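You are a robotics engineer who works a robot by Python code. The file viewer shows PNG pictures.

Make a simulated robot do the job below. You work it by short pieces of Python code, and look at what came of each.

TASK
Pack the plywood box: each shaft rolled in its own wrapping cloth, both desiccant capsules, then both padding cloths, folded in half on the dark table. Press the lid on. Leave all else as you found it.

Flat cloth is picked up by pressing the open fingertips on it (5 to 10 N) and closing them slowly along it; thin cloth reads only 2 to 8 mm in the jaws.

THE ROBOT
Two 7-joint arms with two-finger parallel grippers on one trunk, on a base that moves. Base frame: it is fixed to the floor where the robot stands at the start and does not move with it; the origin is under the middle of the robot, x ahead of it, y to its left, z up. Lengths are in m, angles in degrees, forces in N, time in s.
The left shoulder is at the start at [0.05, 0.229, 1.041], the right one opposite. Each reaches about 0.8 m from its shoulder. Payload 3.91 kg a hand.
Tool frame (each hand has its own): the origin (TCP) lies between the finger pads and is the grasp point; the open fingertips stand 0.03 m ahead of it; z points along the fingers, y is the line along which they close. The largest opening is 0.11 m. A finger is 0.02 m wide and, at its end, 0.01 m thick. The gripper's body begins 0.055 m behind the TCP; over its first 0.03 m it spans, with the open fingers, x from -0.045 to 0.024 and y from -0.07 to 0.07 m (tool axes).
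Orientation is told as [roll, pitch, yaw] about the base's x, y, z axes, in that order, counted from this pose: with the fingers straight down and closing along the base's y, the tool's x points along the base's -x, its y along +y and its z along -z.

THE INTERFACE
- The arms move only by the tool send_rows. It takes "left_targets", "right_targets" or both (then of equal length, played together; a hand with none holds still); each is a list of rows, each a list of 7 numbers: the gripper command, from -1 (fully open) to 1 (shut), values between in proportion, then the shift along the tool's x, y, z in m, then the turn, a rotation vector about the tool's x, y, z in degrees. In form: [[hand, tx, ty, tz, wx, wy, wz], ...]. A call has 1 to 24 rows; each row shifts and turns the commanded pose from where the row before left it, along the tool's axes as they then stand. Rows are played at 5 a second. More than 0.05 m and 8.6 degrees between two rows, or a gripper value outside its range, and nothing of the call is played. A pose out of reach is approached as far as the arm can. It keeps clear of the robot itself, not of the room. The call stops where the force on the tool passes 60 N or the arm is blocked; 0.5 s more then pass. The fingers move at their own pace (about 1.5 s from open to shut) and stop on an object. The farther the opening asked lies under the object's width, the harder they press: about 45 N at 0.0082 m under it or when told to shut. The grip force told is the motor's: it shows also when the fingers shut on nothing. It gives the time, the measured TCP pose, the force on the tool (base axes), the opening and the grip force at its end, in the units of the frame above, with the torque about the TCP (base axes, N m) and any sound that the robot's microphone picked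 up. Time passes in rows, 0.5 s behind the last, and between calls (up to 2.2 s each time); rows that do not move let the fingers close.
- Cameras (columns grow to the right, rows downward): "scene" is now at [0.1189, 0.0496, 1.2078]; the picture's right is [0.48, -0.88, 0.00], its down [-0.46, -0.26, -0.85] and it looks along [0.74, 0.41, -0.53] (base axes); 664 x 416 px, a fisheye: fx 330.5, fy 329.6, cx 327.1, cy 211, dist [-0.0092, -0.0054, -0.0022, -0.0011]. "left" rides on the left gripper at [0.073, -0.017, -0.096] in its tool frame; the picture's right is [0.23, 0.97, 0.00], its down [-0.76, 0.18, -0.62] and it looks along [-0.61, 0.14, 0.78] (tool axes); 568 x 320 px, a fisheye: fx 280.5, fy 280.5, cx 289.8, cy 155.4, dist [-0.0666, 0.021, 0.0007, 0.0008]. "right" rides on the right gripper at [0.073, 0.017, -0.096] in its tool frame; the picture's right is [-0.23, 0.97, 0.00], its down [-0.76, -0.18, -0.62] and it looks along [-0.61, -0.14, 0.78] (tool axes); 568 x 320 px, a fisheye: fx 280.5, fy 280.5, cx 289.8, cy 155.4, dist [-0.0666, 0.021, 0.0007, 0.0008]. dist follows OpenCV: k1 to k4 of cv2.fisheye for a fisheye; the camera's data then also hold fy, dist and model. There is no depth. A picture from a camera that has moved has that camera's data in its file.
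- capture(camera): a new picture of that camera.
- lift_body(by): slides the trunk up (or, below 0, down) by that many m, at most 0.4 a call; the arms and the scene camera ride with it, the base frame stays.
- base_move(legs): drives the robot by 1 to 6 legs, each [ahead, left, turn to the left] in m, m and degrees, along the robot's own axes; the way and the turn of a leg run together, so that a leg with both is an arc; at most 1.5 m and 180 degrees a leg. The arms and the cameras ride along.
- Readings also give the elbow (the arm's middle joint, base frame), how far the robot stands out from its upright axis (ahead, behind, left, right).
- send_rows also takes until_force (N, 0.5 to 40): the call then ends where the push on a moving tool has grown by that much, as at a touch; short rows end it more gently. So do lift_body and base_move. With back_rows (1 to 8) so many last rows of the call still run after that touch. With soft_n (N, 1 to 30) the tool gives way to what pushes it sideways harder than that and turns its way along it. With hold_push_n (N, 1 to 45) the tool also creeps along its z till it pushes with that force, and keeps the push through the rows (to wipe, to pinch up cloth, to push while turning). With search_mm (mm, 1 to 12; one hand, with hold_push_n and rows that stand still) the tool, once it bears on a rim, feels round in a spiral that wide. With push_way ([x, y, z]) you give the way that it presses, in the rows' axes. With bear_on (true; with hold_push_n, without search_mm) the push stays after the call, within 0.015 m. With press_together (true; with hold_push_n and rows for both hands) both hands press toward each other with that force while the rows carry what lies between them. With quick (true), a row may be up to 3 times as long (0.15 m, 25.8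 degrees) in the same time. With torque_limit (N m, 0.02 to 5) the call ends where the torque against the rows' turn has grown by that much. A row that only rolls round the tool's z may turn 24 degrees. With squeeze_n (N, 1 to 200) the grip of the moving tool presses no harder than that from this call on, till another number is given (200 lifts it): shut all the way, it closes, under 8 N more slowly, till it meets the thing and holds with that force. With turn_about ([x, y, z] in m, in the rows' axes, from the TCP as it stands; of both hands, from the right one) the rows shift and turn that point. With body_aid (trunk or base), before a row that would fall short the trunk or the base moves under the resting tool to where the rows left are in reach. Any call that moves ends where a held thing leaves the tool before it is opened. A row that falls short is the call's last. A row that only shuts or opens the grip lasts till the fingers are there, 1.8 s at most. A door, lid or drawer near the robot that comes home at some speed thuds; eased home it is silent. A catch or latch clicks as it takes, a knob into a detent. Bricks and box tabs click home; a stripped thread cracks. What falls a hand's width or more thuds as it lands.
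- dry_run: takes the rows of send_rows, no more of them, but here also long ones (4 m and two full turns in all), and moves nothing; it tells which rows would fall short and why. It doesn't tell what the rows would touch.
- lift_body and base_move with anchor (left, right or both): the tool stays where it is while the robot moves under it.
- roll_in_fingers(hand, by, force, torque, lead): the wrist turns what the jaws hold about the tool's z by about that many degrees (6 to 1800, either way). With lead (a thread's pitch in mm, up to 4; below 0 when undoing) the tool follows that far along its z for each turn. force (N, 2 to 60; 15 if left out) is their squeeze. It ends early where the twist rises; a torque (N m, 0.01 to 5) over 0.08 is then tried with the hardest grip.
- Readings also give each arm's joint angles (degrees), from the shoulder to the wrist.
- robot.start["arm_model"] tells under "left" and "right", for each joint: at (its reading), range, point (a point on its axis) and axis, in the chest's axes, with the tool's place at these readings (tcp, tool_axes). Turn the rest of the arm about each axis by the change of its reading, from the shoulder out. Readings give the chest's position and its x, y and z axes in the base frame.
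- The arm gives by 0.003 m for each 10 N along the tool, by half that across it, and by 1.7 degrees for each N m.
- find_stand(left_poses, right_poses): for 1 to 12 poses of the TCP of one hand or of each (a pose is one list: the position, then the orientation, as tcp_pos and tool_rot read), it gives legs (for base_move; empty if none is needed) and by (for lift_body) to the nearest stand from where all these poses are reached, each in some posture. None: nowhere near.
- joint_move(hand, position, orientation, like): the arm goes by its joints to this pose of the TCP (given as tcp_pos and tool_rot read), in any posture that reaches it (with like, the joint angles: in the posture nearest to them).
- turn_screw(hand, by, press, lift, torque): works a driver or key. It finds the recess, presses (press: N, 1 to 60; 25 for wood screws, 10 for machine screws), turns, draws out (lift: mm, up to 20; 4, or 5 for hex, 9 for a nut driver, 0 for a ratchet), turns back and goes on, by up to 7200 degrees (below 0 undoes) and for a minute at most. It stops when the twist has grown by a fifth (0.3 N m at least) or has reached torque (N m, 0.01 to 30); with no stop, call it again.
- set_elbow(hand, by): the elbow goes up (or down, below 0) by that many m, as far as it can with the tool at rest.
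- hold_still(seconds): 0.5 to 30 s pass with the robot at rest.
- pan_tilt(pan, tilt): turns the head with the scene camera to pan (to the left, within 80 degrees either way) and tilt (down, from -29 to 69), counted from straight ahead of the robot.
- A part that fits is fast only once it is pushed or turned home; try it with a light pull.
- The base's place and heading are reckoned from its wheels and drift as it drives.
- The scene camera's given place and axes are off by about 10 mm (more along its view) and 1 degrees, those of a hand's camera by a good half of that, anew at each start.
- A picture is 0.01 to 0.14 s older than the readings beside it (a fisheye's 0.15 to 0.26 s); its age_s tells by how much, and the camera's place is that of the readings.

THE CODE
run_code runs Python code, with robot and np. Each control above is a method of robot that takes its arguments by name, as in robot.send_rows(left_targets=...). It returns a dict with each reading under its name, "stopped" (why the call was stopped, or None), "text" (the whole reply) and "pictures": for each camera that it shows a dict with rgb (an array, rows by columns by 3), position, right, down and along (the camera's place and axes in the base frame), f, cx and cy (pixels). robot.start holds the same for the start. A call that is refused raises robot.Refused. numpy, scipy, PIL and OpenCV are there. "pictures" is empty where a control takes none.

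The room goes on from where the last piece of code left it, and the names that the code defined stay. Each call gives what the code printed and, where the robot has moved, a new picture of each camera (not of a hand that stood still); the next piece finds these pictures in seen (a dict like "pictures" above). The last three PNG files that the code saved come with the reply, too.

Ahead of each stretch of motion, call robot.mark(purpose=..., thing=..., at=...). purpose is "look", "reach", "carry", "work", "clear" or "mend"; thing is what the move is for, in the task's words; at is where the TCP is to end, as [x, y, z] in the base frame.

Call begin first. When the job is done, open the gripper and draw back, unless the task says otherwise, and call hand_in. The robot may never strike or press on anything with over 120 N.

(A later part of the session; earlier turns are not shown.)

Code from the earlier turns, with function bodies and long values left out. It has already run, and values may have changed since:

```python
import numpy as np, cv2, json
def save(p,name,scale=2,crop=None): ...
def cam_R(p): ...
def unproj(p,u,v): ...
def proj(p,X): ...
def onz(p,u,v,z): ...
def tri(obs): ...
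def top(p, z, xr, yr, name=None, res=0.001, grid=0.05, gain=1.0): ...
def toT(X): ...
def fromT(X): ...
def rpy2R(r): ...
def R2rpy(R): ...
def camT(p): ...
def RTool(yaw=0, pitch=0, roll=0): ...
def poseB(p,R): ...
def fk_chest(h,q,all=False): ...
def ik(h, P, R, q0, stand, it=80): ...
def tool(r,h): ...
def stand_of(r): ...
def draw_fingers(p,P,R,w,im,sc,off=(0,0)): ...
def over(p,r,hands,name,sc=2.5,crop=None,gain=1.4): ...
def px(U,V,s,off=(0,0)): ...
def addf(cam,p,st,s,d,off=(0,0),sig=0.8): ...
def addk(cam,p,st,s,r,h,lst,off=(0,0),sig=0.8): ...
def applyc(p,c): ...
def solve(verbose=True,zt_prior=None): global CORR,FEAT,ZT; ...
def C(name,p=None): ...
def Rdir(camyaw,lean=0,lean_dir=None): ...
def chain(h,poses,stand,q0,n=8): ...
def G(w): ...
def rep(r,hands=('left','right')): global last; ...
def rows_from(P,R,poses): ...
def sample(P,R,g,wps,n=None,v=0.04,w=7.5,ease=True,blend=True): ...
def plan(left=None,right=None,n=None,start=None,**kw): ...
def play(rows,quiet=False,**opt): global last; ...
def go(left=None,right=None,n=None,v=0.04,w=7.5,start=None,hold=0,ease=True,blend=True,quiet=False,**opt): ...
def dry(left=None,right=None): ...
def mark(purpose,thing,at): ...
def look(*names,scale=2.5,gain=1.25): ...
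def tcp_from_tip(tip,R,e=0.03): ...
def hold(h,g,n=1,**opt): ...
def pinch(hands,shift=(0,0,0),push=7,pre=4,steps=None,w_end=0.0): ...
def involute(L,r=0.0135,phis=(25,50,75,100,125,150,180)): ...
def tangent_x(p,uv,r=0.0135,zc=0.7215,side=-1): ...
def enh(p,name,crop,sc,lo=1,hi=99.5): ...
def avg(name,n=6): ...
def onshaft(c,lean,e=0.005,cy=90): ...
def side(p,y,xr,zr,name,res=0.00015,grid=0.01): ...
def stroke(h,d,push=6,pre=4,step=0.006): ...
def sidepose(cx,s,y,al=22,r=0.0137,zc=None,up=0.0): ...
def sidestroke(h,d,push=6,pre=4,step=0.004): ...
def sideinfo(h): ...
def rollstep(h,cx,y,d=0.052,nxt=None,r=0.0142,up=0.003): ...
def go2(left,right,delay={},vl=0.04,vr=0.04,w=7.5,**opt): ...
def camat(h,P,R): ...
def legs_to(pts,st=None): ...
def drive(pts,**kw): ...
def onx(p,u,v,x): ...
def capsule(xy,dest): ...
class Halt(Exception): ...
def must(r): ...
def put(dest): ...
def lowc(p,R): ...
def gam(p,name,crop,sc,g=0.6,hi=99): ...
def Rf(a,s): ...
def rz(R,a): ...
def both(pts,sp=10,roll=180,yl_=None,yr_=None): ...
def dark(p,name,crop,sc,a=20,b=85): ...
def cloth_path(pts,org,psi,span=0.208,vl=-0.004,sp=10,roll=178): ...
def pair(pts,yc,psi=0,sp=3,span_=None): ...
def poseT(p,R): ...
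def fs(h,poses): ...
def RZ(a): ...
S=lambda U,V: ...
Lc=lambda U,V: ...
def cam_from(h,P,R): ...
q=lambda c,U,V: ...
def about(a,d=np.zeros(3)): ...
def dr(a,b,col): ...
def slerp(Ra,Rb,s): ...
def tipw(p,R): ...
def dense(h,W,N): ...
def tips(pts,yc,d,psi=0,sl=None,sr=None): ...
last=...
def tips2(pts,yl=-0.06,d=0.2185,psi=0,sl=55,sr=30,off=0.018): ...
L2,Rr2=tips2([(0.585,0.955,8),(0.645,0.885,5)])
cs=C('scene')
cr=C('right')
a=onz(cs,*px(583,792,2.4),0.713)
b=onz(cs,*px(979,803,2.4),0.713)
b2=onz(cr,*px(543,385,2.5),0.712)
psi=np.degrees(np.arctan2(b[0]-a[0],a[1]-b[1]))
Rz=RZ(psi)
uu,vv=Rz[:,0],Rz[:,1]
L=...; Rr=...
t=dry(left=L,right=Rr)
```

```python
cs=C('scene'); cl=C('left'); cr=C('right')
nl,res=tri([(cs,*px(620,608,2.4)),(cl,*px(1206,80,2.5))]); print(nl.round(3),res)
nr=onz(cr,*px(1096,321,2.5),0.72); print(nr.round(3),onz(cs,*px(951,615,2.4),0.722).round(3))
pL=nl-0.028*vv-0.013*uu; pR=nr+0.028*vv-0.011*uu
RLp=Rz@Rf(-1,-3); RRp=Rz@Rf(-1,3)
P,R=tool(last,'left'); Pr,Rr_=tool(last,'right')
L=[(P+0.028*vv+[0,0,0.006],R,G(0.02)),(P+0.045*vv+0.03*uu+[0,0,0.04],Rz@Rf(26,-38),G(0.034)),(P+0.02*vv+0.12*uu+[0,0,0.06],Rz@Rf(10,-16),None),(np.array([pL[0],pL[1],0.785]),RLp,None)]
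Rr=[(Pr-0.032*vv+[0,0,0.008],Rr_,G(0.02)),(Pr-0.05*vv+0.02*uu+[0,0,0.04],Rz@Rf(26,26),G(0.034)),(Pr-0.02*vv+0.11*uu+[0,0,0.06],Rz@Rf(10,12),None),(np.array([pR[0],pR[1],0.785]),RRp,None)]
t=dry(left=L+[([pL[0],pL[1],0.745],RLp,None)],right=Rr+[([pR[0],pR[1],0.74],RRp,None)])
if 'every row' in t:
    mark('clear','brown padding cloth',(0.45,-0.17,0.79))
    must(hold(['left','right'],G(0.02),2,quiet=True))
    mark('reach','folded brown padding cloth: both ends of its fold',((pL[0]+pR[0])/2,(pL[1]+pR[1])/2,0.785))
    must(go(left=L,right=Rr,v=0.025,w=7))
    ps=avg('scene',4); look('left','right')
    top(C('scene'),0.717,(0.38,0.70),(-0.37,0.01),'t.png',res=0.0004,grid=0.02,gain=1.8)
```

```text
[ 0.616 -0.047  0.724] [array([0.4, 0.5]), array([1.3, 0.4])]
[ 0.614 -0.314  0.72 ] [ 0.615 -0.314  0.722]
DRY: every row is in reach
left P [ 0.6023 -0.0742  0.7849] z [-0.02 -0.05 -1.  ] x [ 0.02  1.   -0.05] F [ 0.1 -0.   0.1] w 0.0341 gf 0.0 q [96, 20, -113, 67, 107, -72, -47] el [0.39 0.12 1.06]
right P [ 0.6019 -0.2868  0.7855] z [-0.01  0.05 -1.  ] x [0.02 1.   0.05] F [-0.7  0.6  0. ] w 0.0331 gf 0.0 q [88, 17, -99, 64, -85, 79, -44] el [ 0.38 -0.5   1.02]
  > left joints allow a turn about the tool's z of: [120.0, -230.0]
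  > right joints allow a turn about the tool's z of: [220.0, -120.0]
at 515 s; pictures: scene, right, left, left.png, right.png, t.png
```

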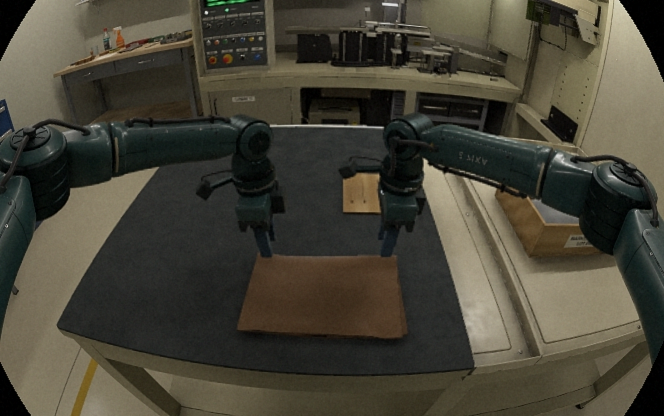

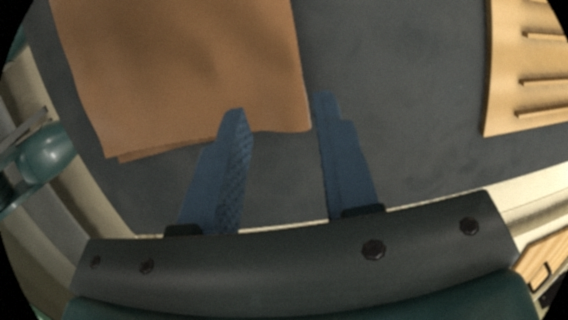

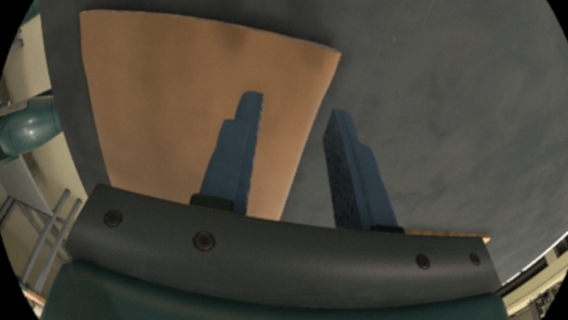

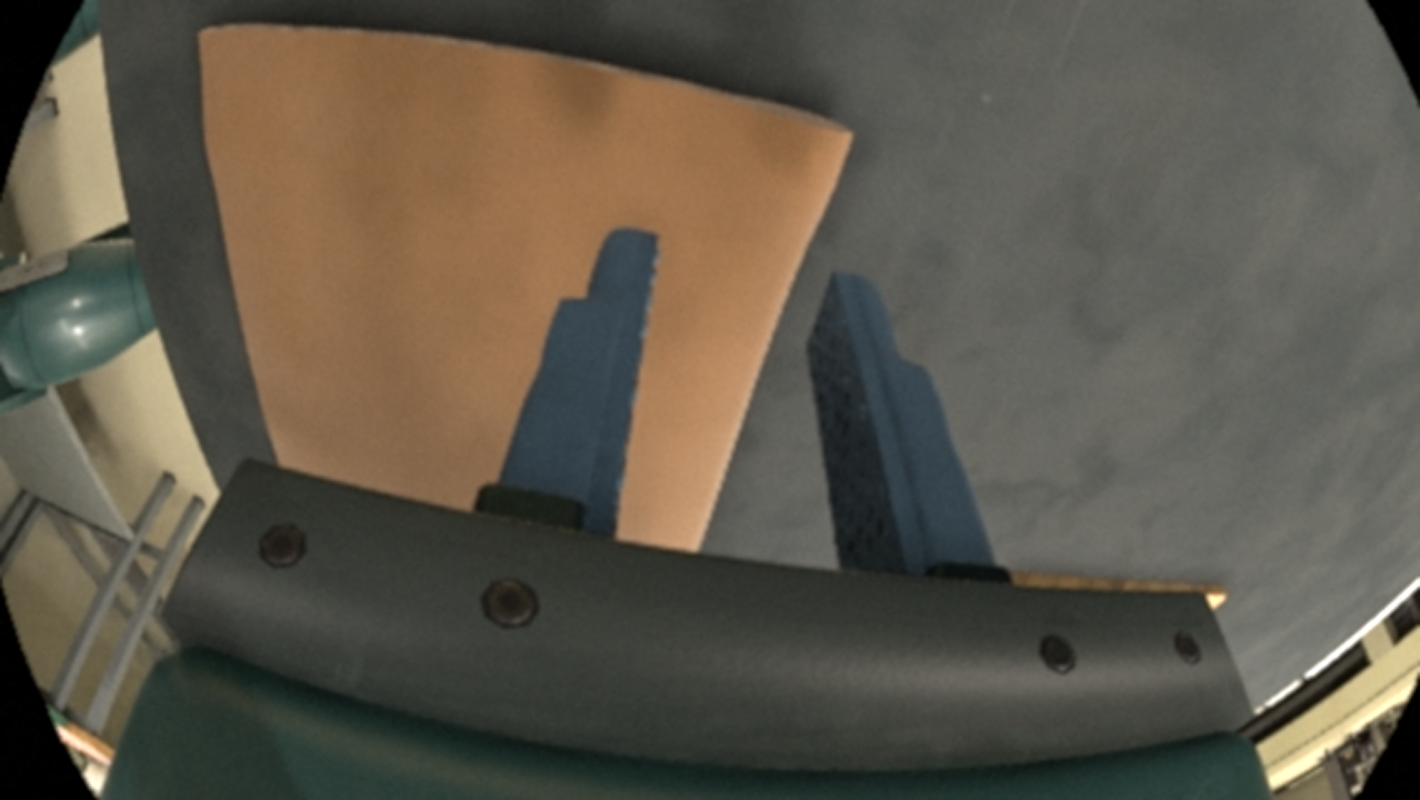

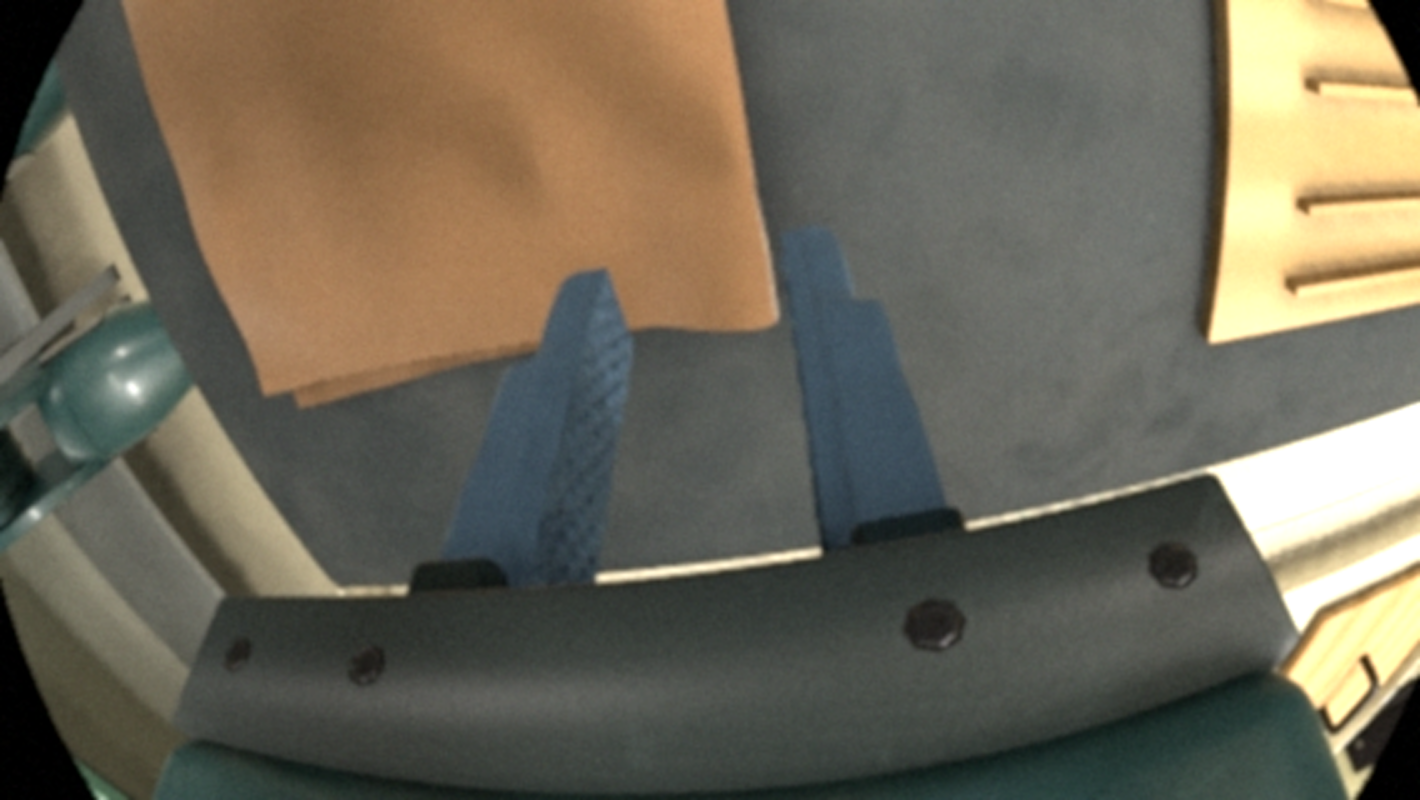

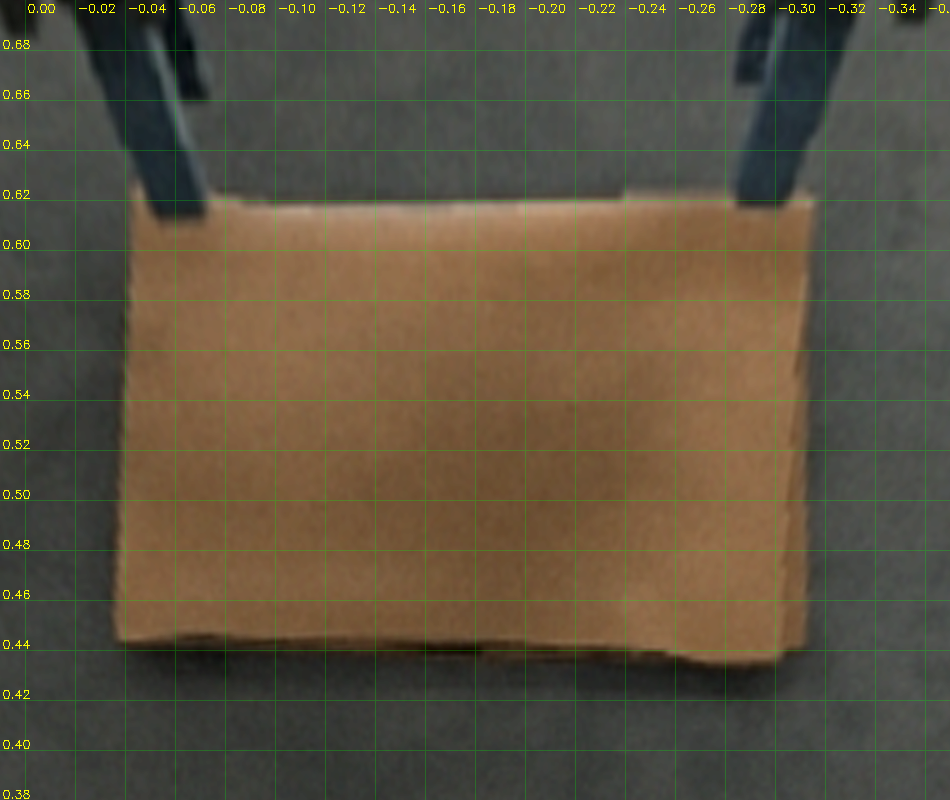

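```python
cs=C('scene'); cl=C('left'); cr=C('right'); rel={}
for h,c,pts,z in (('left',cl,[(852,135),(815,222),(783,305)],0.722),('right',cr,[(778,318),(762,215),(745,110)],0.718)):
    P,R=tool(last,h); o=[]
    for U,V in pts:
        p=onz(c,*px(U,V,2.5),z); o.append(((p-P)@uu,(p-P)@vv))
    print(h,np.round(o,4)); rel[h]=o[1][0]
P,R=tool(last,'left'); Pr,Rr_=tool(last,'right')
dl=(rel['left']-0.0110)*uu; dr2=(rel['right']-0.0105)*uu
mark('reach','folded brown padding cloth: both ends of its fold',(0.603,-0.18,0.748))
must(go(left=[([P[0]+dl[0],P[1],0.7525],RLp,None)],right=[([Pr[0]+dr2[0],Pr[1],0.748],RRp,None)],v=0.012,quiet=True))
mark('work','folded brown padding cloth: pinch its fold',(0.588,-0.18,0.745))
must(pinch(['left','right'],shift=-0.0155*uu,push=7,pre=5,steps=5))
look('scene','left','right')
```

```text
left [[ 0.0185  0.0276]
 [ 0.0168  0.003 ]
 [ 0.0158 -0.0228]]
right [[ 0.0107 -0.0298]
 [ 0.0124  0.0004]
 [ 0.014   0.028 ]]
left P [ 0.5953 -0.0735  0.7508] z [-0.   -0.05 -1.  ] x [ 0.01  1.   -0.05] F [3.4 1.7 9.7] w 0.0058 gf 29.0 q [92, 21, -113, 69, 103, -68, -45] el [0.39 0.13 1.04]
right P [ 0.5908 -0.2851  0.742 ] z [-0.01  0.05 -1.  ] x [0.01 1.   0.05] F [6.1 1.9 6.8] w 0.0084 gf 6.3 q [84, 17, -100, 65, -88, 74, -42] el [ 0.38 -0.5   1.  ]
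  > left joints allow a turn about the tool's z of: [120.0, -230.0]
  > right joints allow a turn about the tool's z of: [210.0, -130.0]
at 520 s; pictures: scene, right, left, scene.png, left.png, right.png
```

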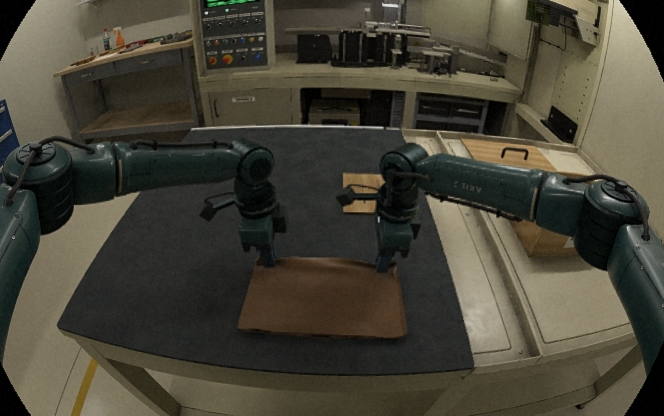

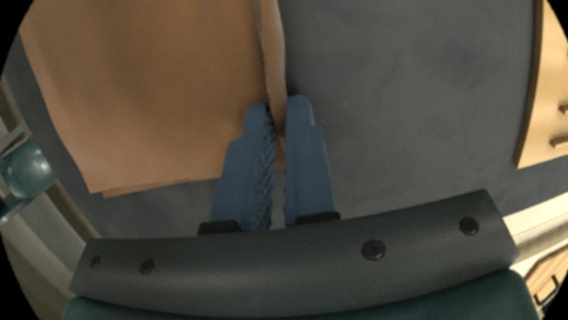

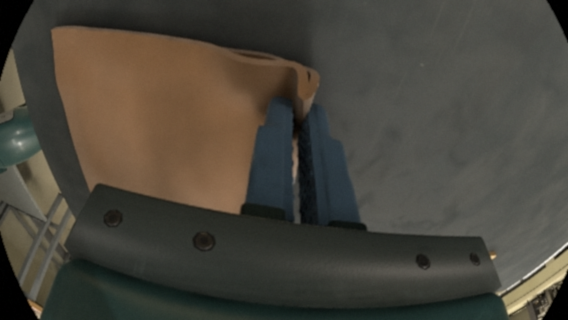

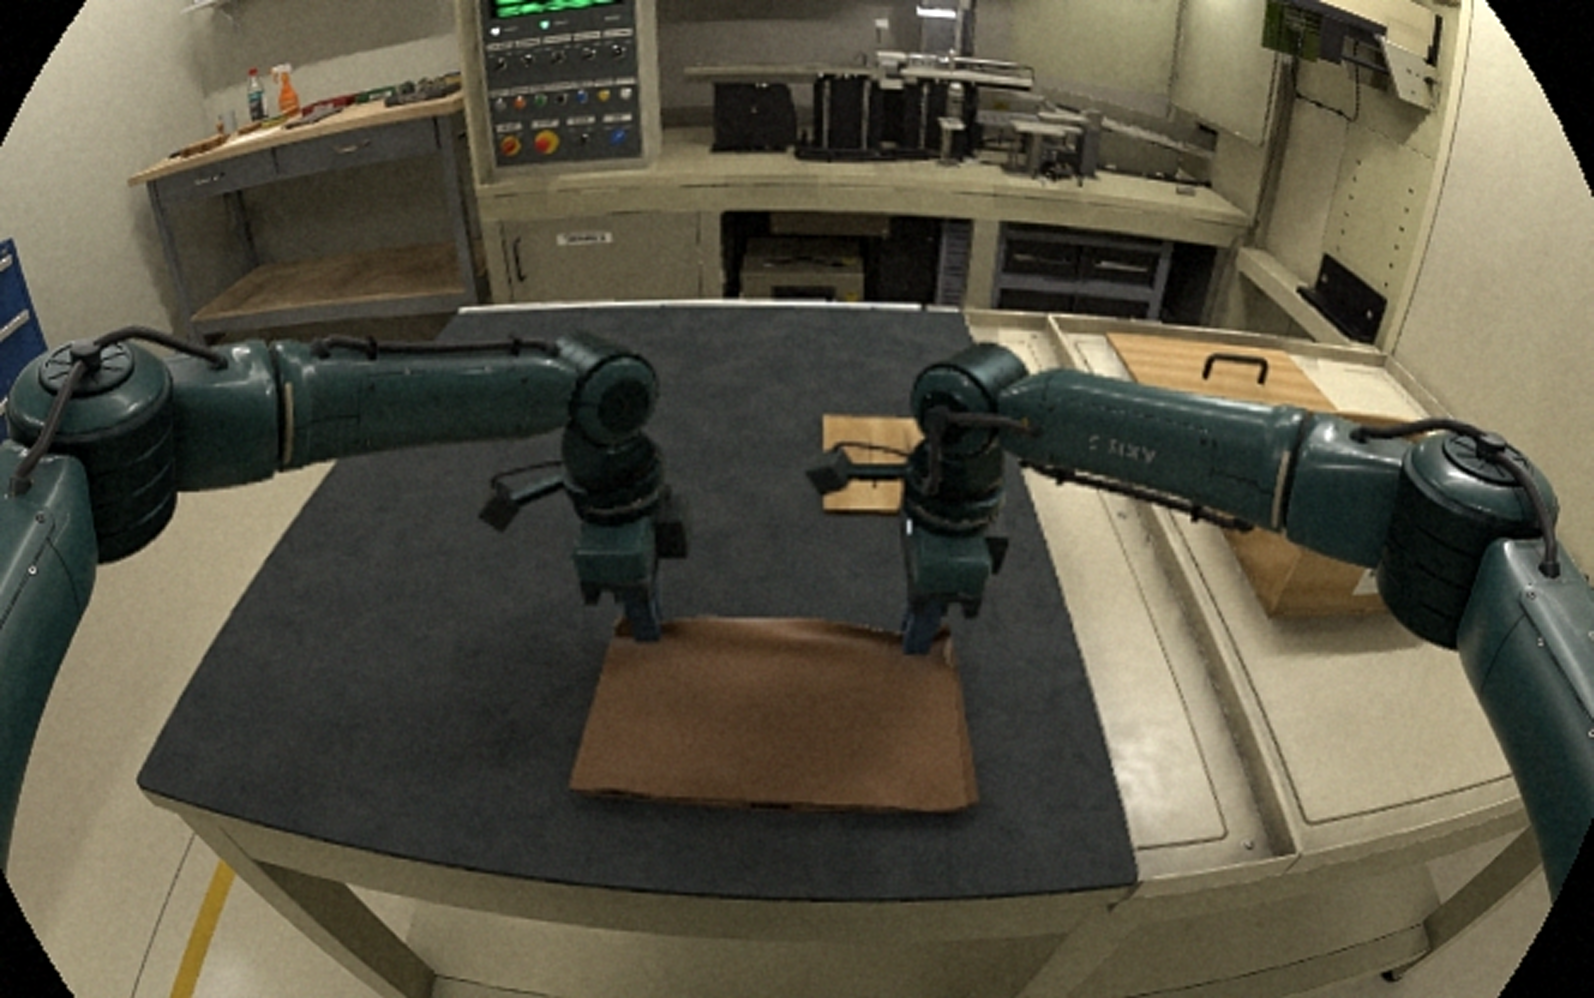

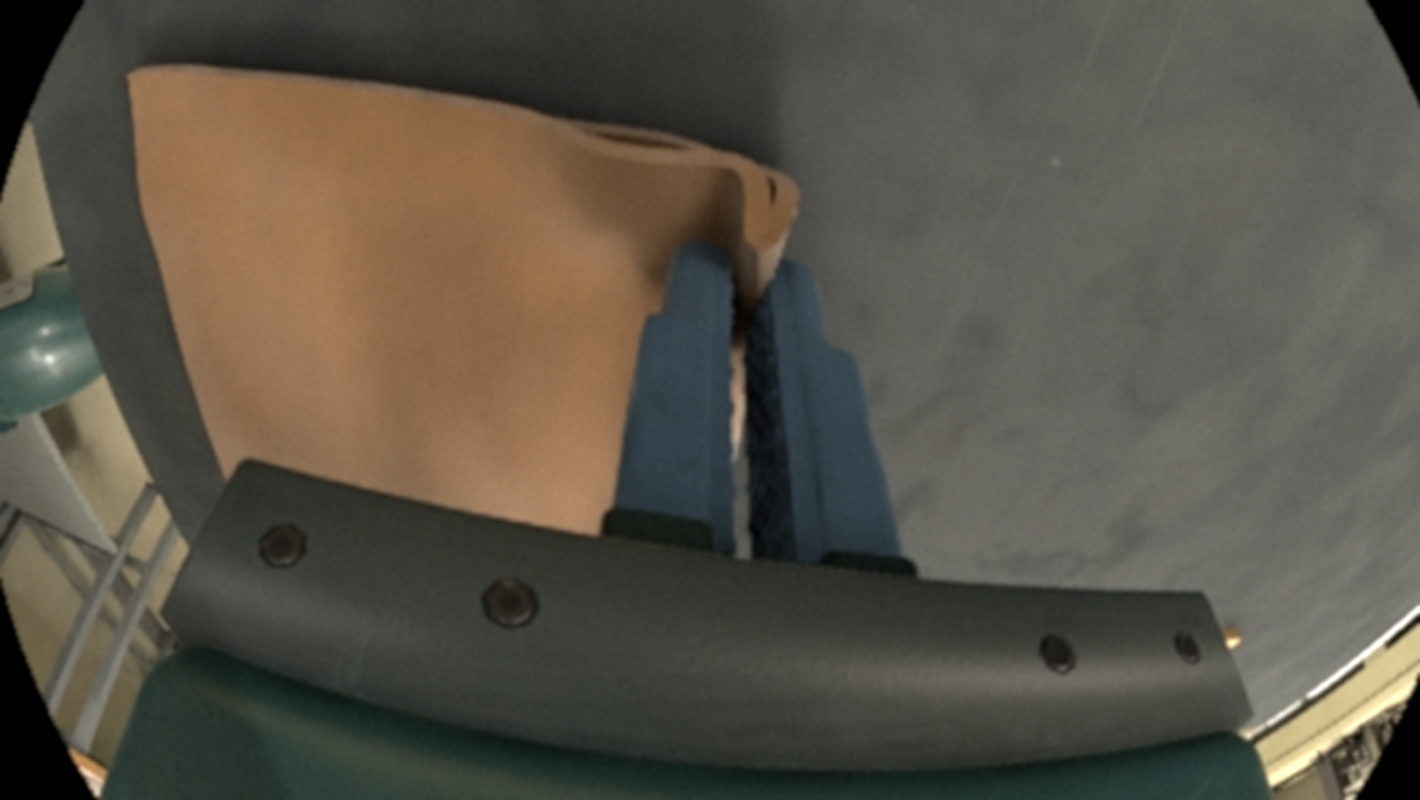

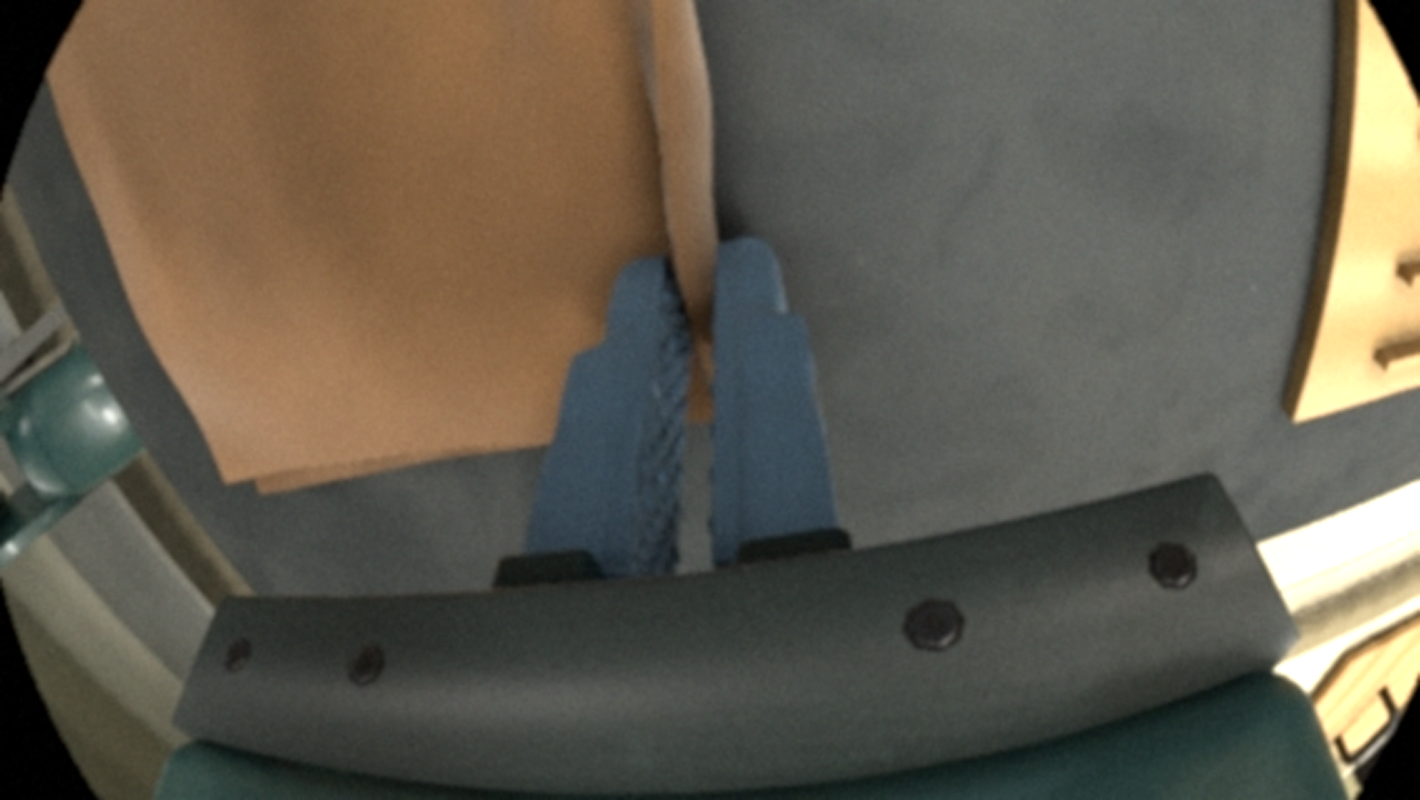

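```python
r=must(hold(['left','right'],1.0,1,squeeze_n=38))
P,R=tool(last,'left'); Pr,Rr_=tool(last,'right')
span=np.linalg.norm((P-Pr)[:2])-0.002; print(span)
sy=stand_of(last)[1]
L,Rr=pair([(0.575,0.81,4),(0.57,0.90,20),(0.66,0.985,50),(0.78,1.005,72)],-0.18,span_=span)
L2,Rr2=pair([(0.66,0.985,50)],sy-0.035,span_=span); L3,Rr3=pair([(0.775,1.005,72)],sy-0.073,span_=span)
L=L[:2]+L2+L3; Rr=Rr[:2]+Rr2+Rr3
if last['left_gripper_force']>20 and last['right_gripper_force']>20 and 'every row' in dry(left=L,right=Rr):
    mark('carry','folded brown padding cloth',(0.775,sy-0.073,1.005))
    must(go(left=L,right=Rr,v=0.028))
    print(last['stands out']); look('scene','left','right')
```

```text
left P [ 0.5953 -0.0736  0.7509] z [-0.01 -0.05 -1.  ] x [ 0.01  1.   -0.05] F [3.5 2.2 9.7] w 0.0058 gf 29.0 q [92, 21, -113, 69, 103, -68, -45] el [0.39 0.13 1.04]
right P [ 0.5911 -0.2847  0.7416] z [-0.01  0.06 -1.  ] x [0.02 1.   0.06] F [4.3 1.6 7.7] w 0.0041 gf 43.7 q [84, 17, -100, 65, -88, 75, -42] el [ 0.38 -0.5   1.  ]
  > left joints allow a turn about the tool's z of: [120.0, -230.0]
  > right joints allow a turn about the tool's z of: [210.0, -130.0]
0.20918427971797524
DRY: every row is in reach
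left P [ 0.7745 -0.1583  0.9971] z [ 0.95 -0.05 -0.32] x [ 0.05  1.   -0.02] F [-0.1 -1.6 -0.3] w 0.0048 gf 44.8 q [106, 9, -115, 64, 39, -45, 0] el [0.39 0.06 1.11]
right P [ 0.7748 -0.3665  0.9995] z [ 0.95  0.06 -0.32] x [-0.06  1.    0.01] F [-0.6  0.9 -0.5] w 0.0038 gf 42.0 q [97, 30, -98, 73, -146, 41, -19] el [ 0.36 -0.56  1.07]
  > left joints allow a turn about the tool's z of: [190.0, -250.0]
  > right joints allow a turn about the tool's z of: [230.0, -200.0]
[0.77, 0.3, 0.33, 0.43]
at 527 s; pictures: scene, right, left, scene.png, left.png, right.png
```

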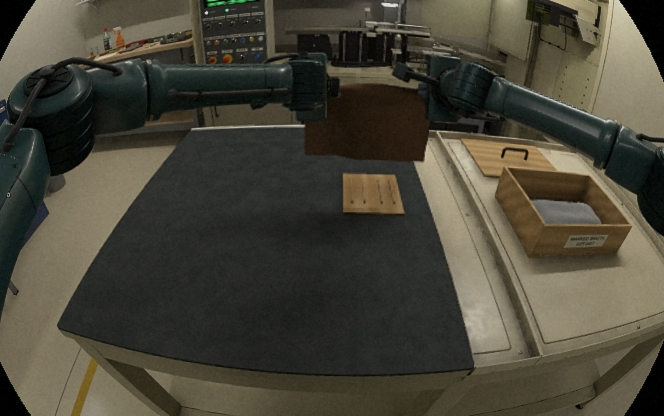

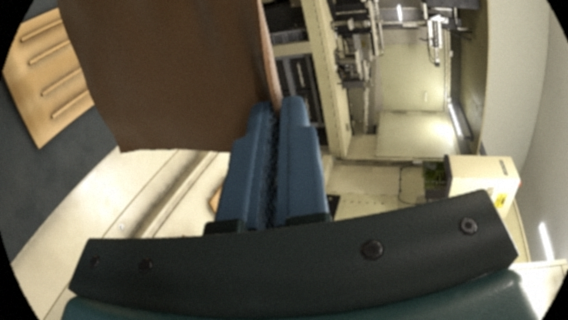

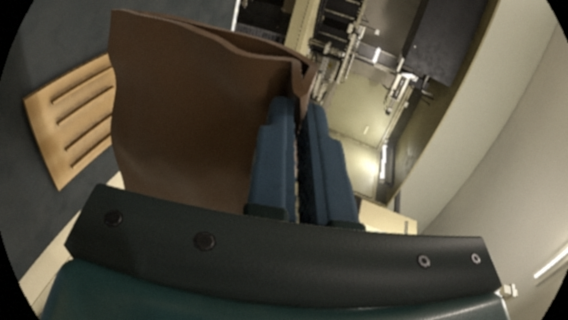

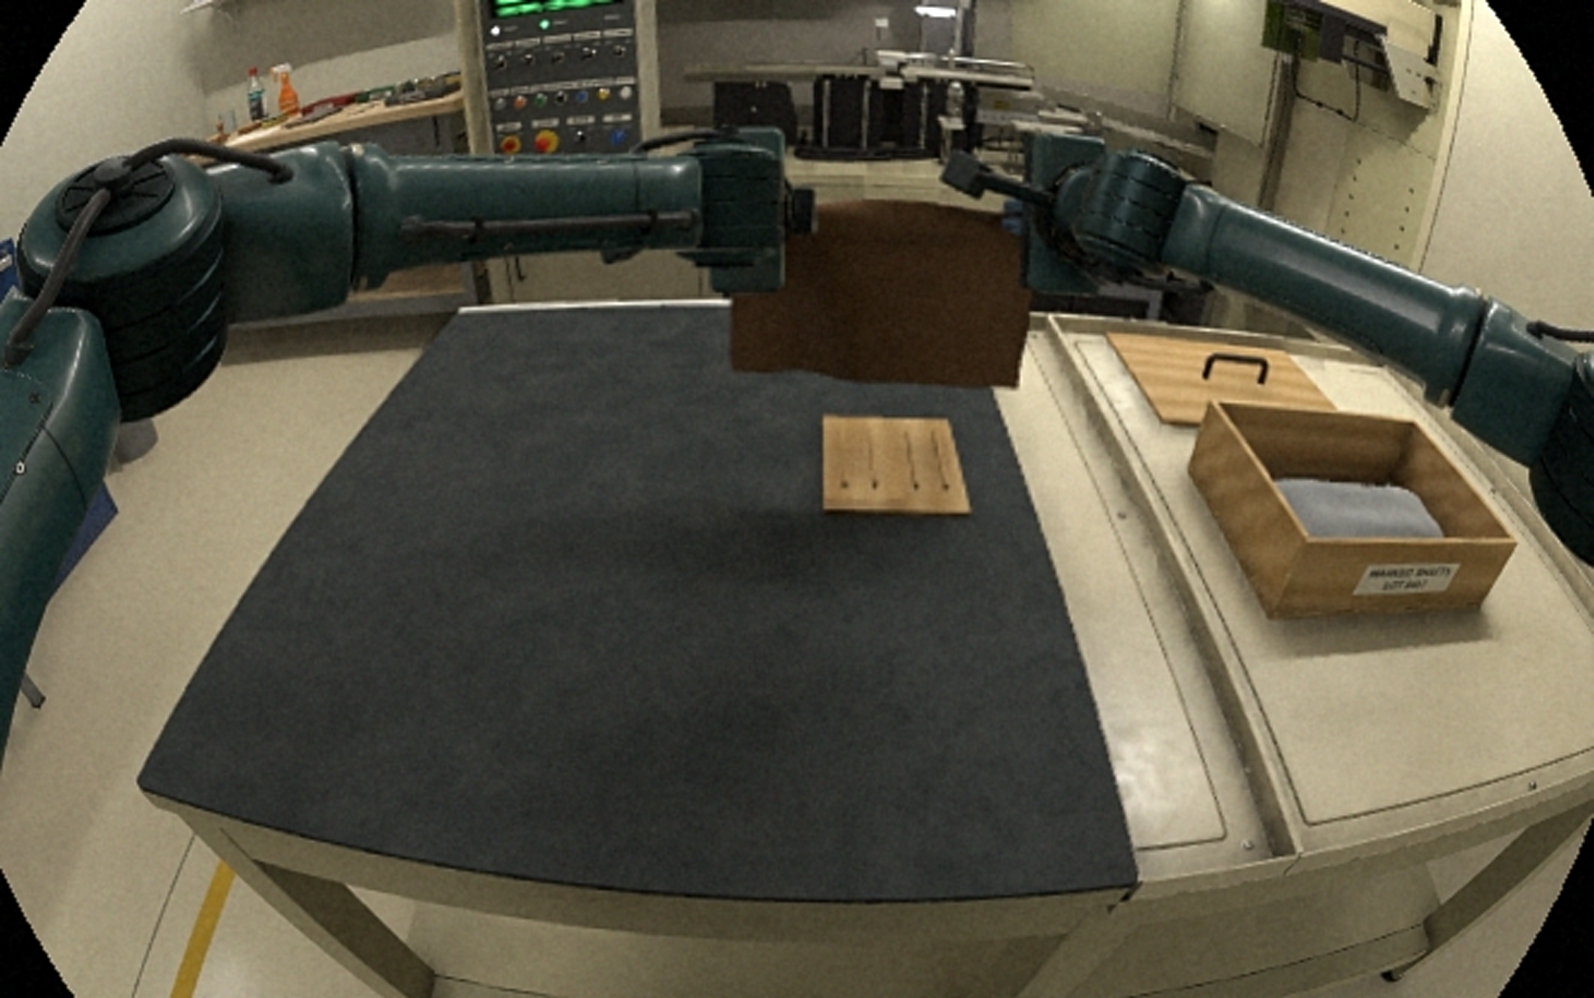

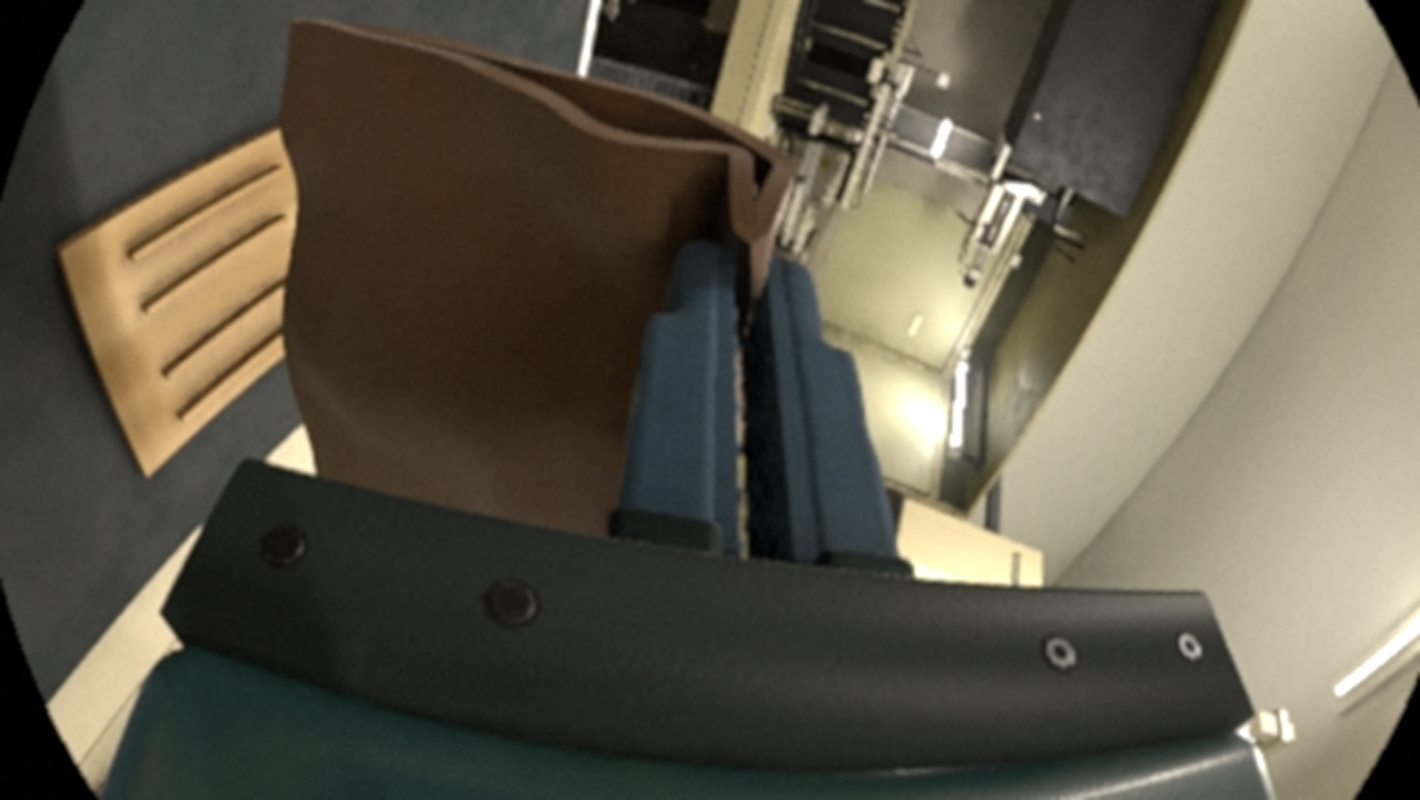

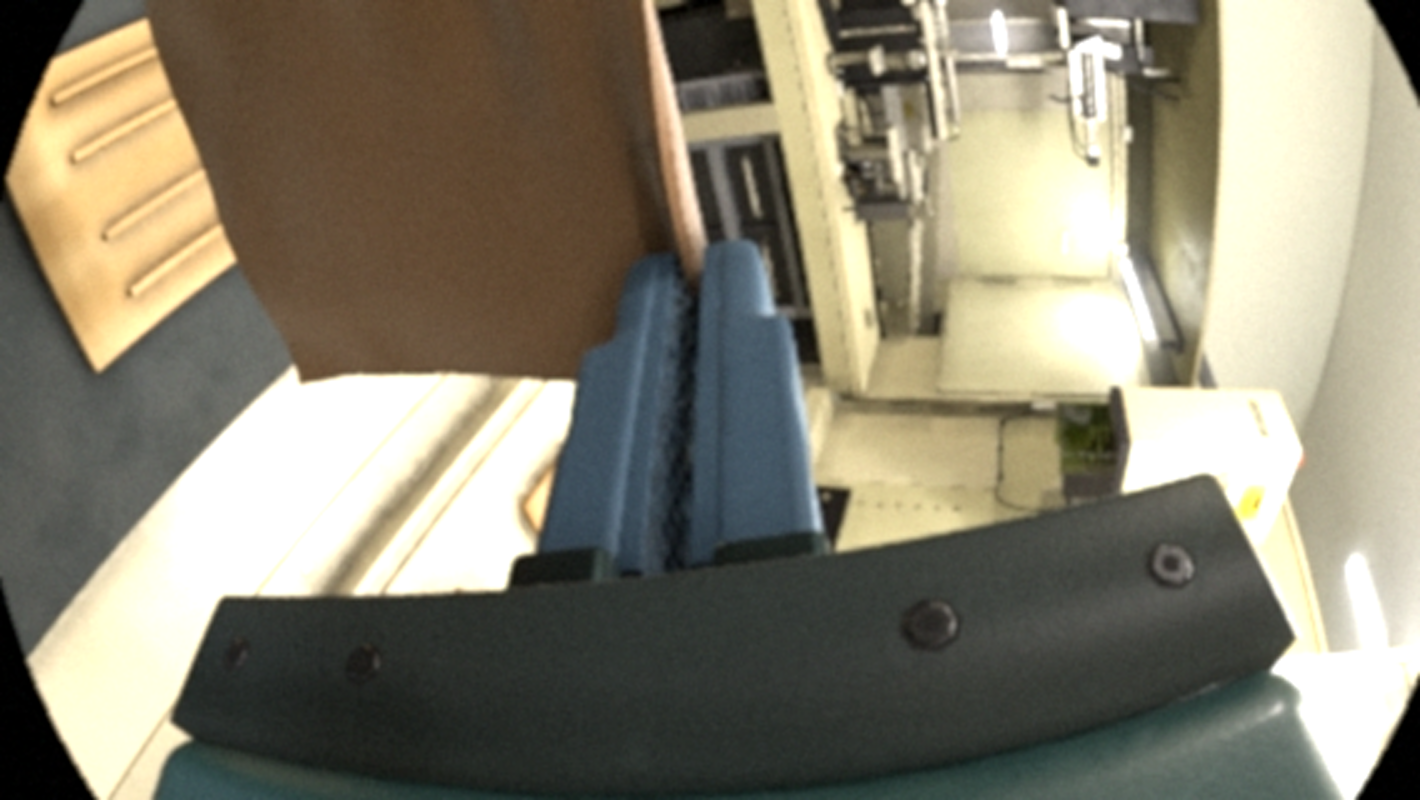

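```python
print(stand_of(last))
for h in ('left','right'):
    print(h, tool(last,h))
print(last['text'])
look('scene','left','right')
```

```text
(np.float64(0.03638208925696683), np.float64(-0.1905277501606999), -0.9000000000000004, np.float64(1.0369999999999997))
left (array([ 0.7745, -0.1583,  0.9971]), array([[ 0.0488,  0.3194,  0.9464],
       [ 0.9987,  0.0009, -0.0519],
       [-0.0175,  0.9476, -0.3189]]))
right (array([ 0.7748, -0.3665,  0.9995]), array([[-0.0558,  0.319 ,  0.9461],
       [ 0.9984,  0.0079,  0.0562],
       [ 0.0105,  0.9477, -0.3189]]))
clock: 524.6
left_tcp_pos: [0.6664, 1.0573, 0.9971]
left_tool_rot: [71.4, -1.0, -80.8]
left_wrist_force: [0.2, -1.6, -0.3]
left_torque: [-0.02, 0.14, 0.05]
left_gripper_width: 0.0048
left_gripper_force: 44.8
left_joint angles: [105.8, 9.1, -114.9, 63.9, 38.6, -45.1, -0.2]
left_elbow: [0.2439, 1.195, 1.1129]
right_tcp_pos: [0.71, 0.8537, 0.9995]
right_tool_rot: [71.4, 0.6, -74.8]
right_wrist_force: [-0.8, 0.8, -0.5]
right_torque: [-0.01, 0.05, 0.01]
right_gripper_width: 0.0038
right_gripper_force: 42.0
right_joint angles: [97.0, 29.9, -97.5, 72.9, -146.4, 41.0, -18.8]
right_elbow: [0.343, 0.576, 1.0678]
left joints allow a turn about the tool's z of: [190.0, -250.0]
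right joints allow a turn about the tool's z of: [230.0, -200.0]
trunk travel left (down, up): [-0.256, 0.247]
robot x, y, heading: [-0.0509, 0.8737, 11.1]
stands out: [0.77, 0.3, 0.33, 0.43]
chest position: [-0.0489, 0.8723, 1.037]
chest axes: [[0.981, 0.194, 0.0], [-0.194, 0.981, 0.0], [0.0, 0.0, 1.0]]
head pan, tilt: [2.0, 37.9]
at 527 s; pictures: scene.png, left.png, right.png
```

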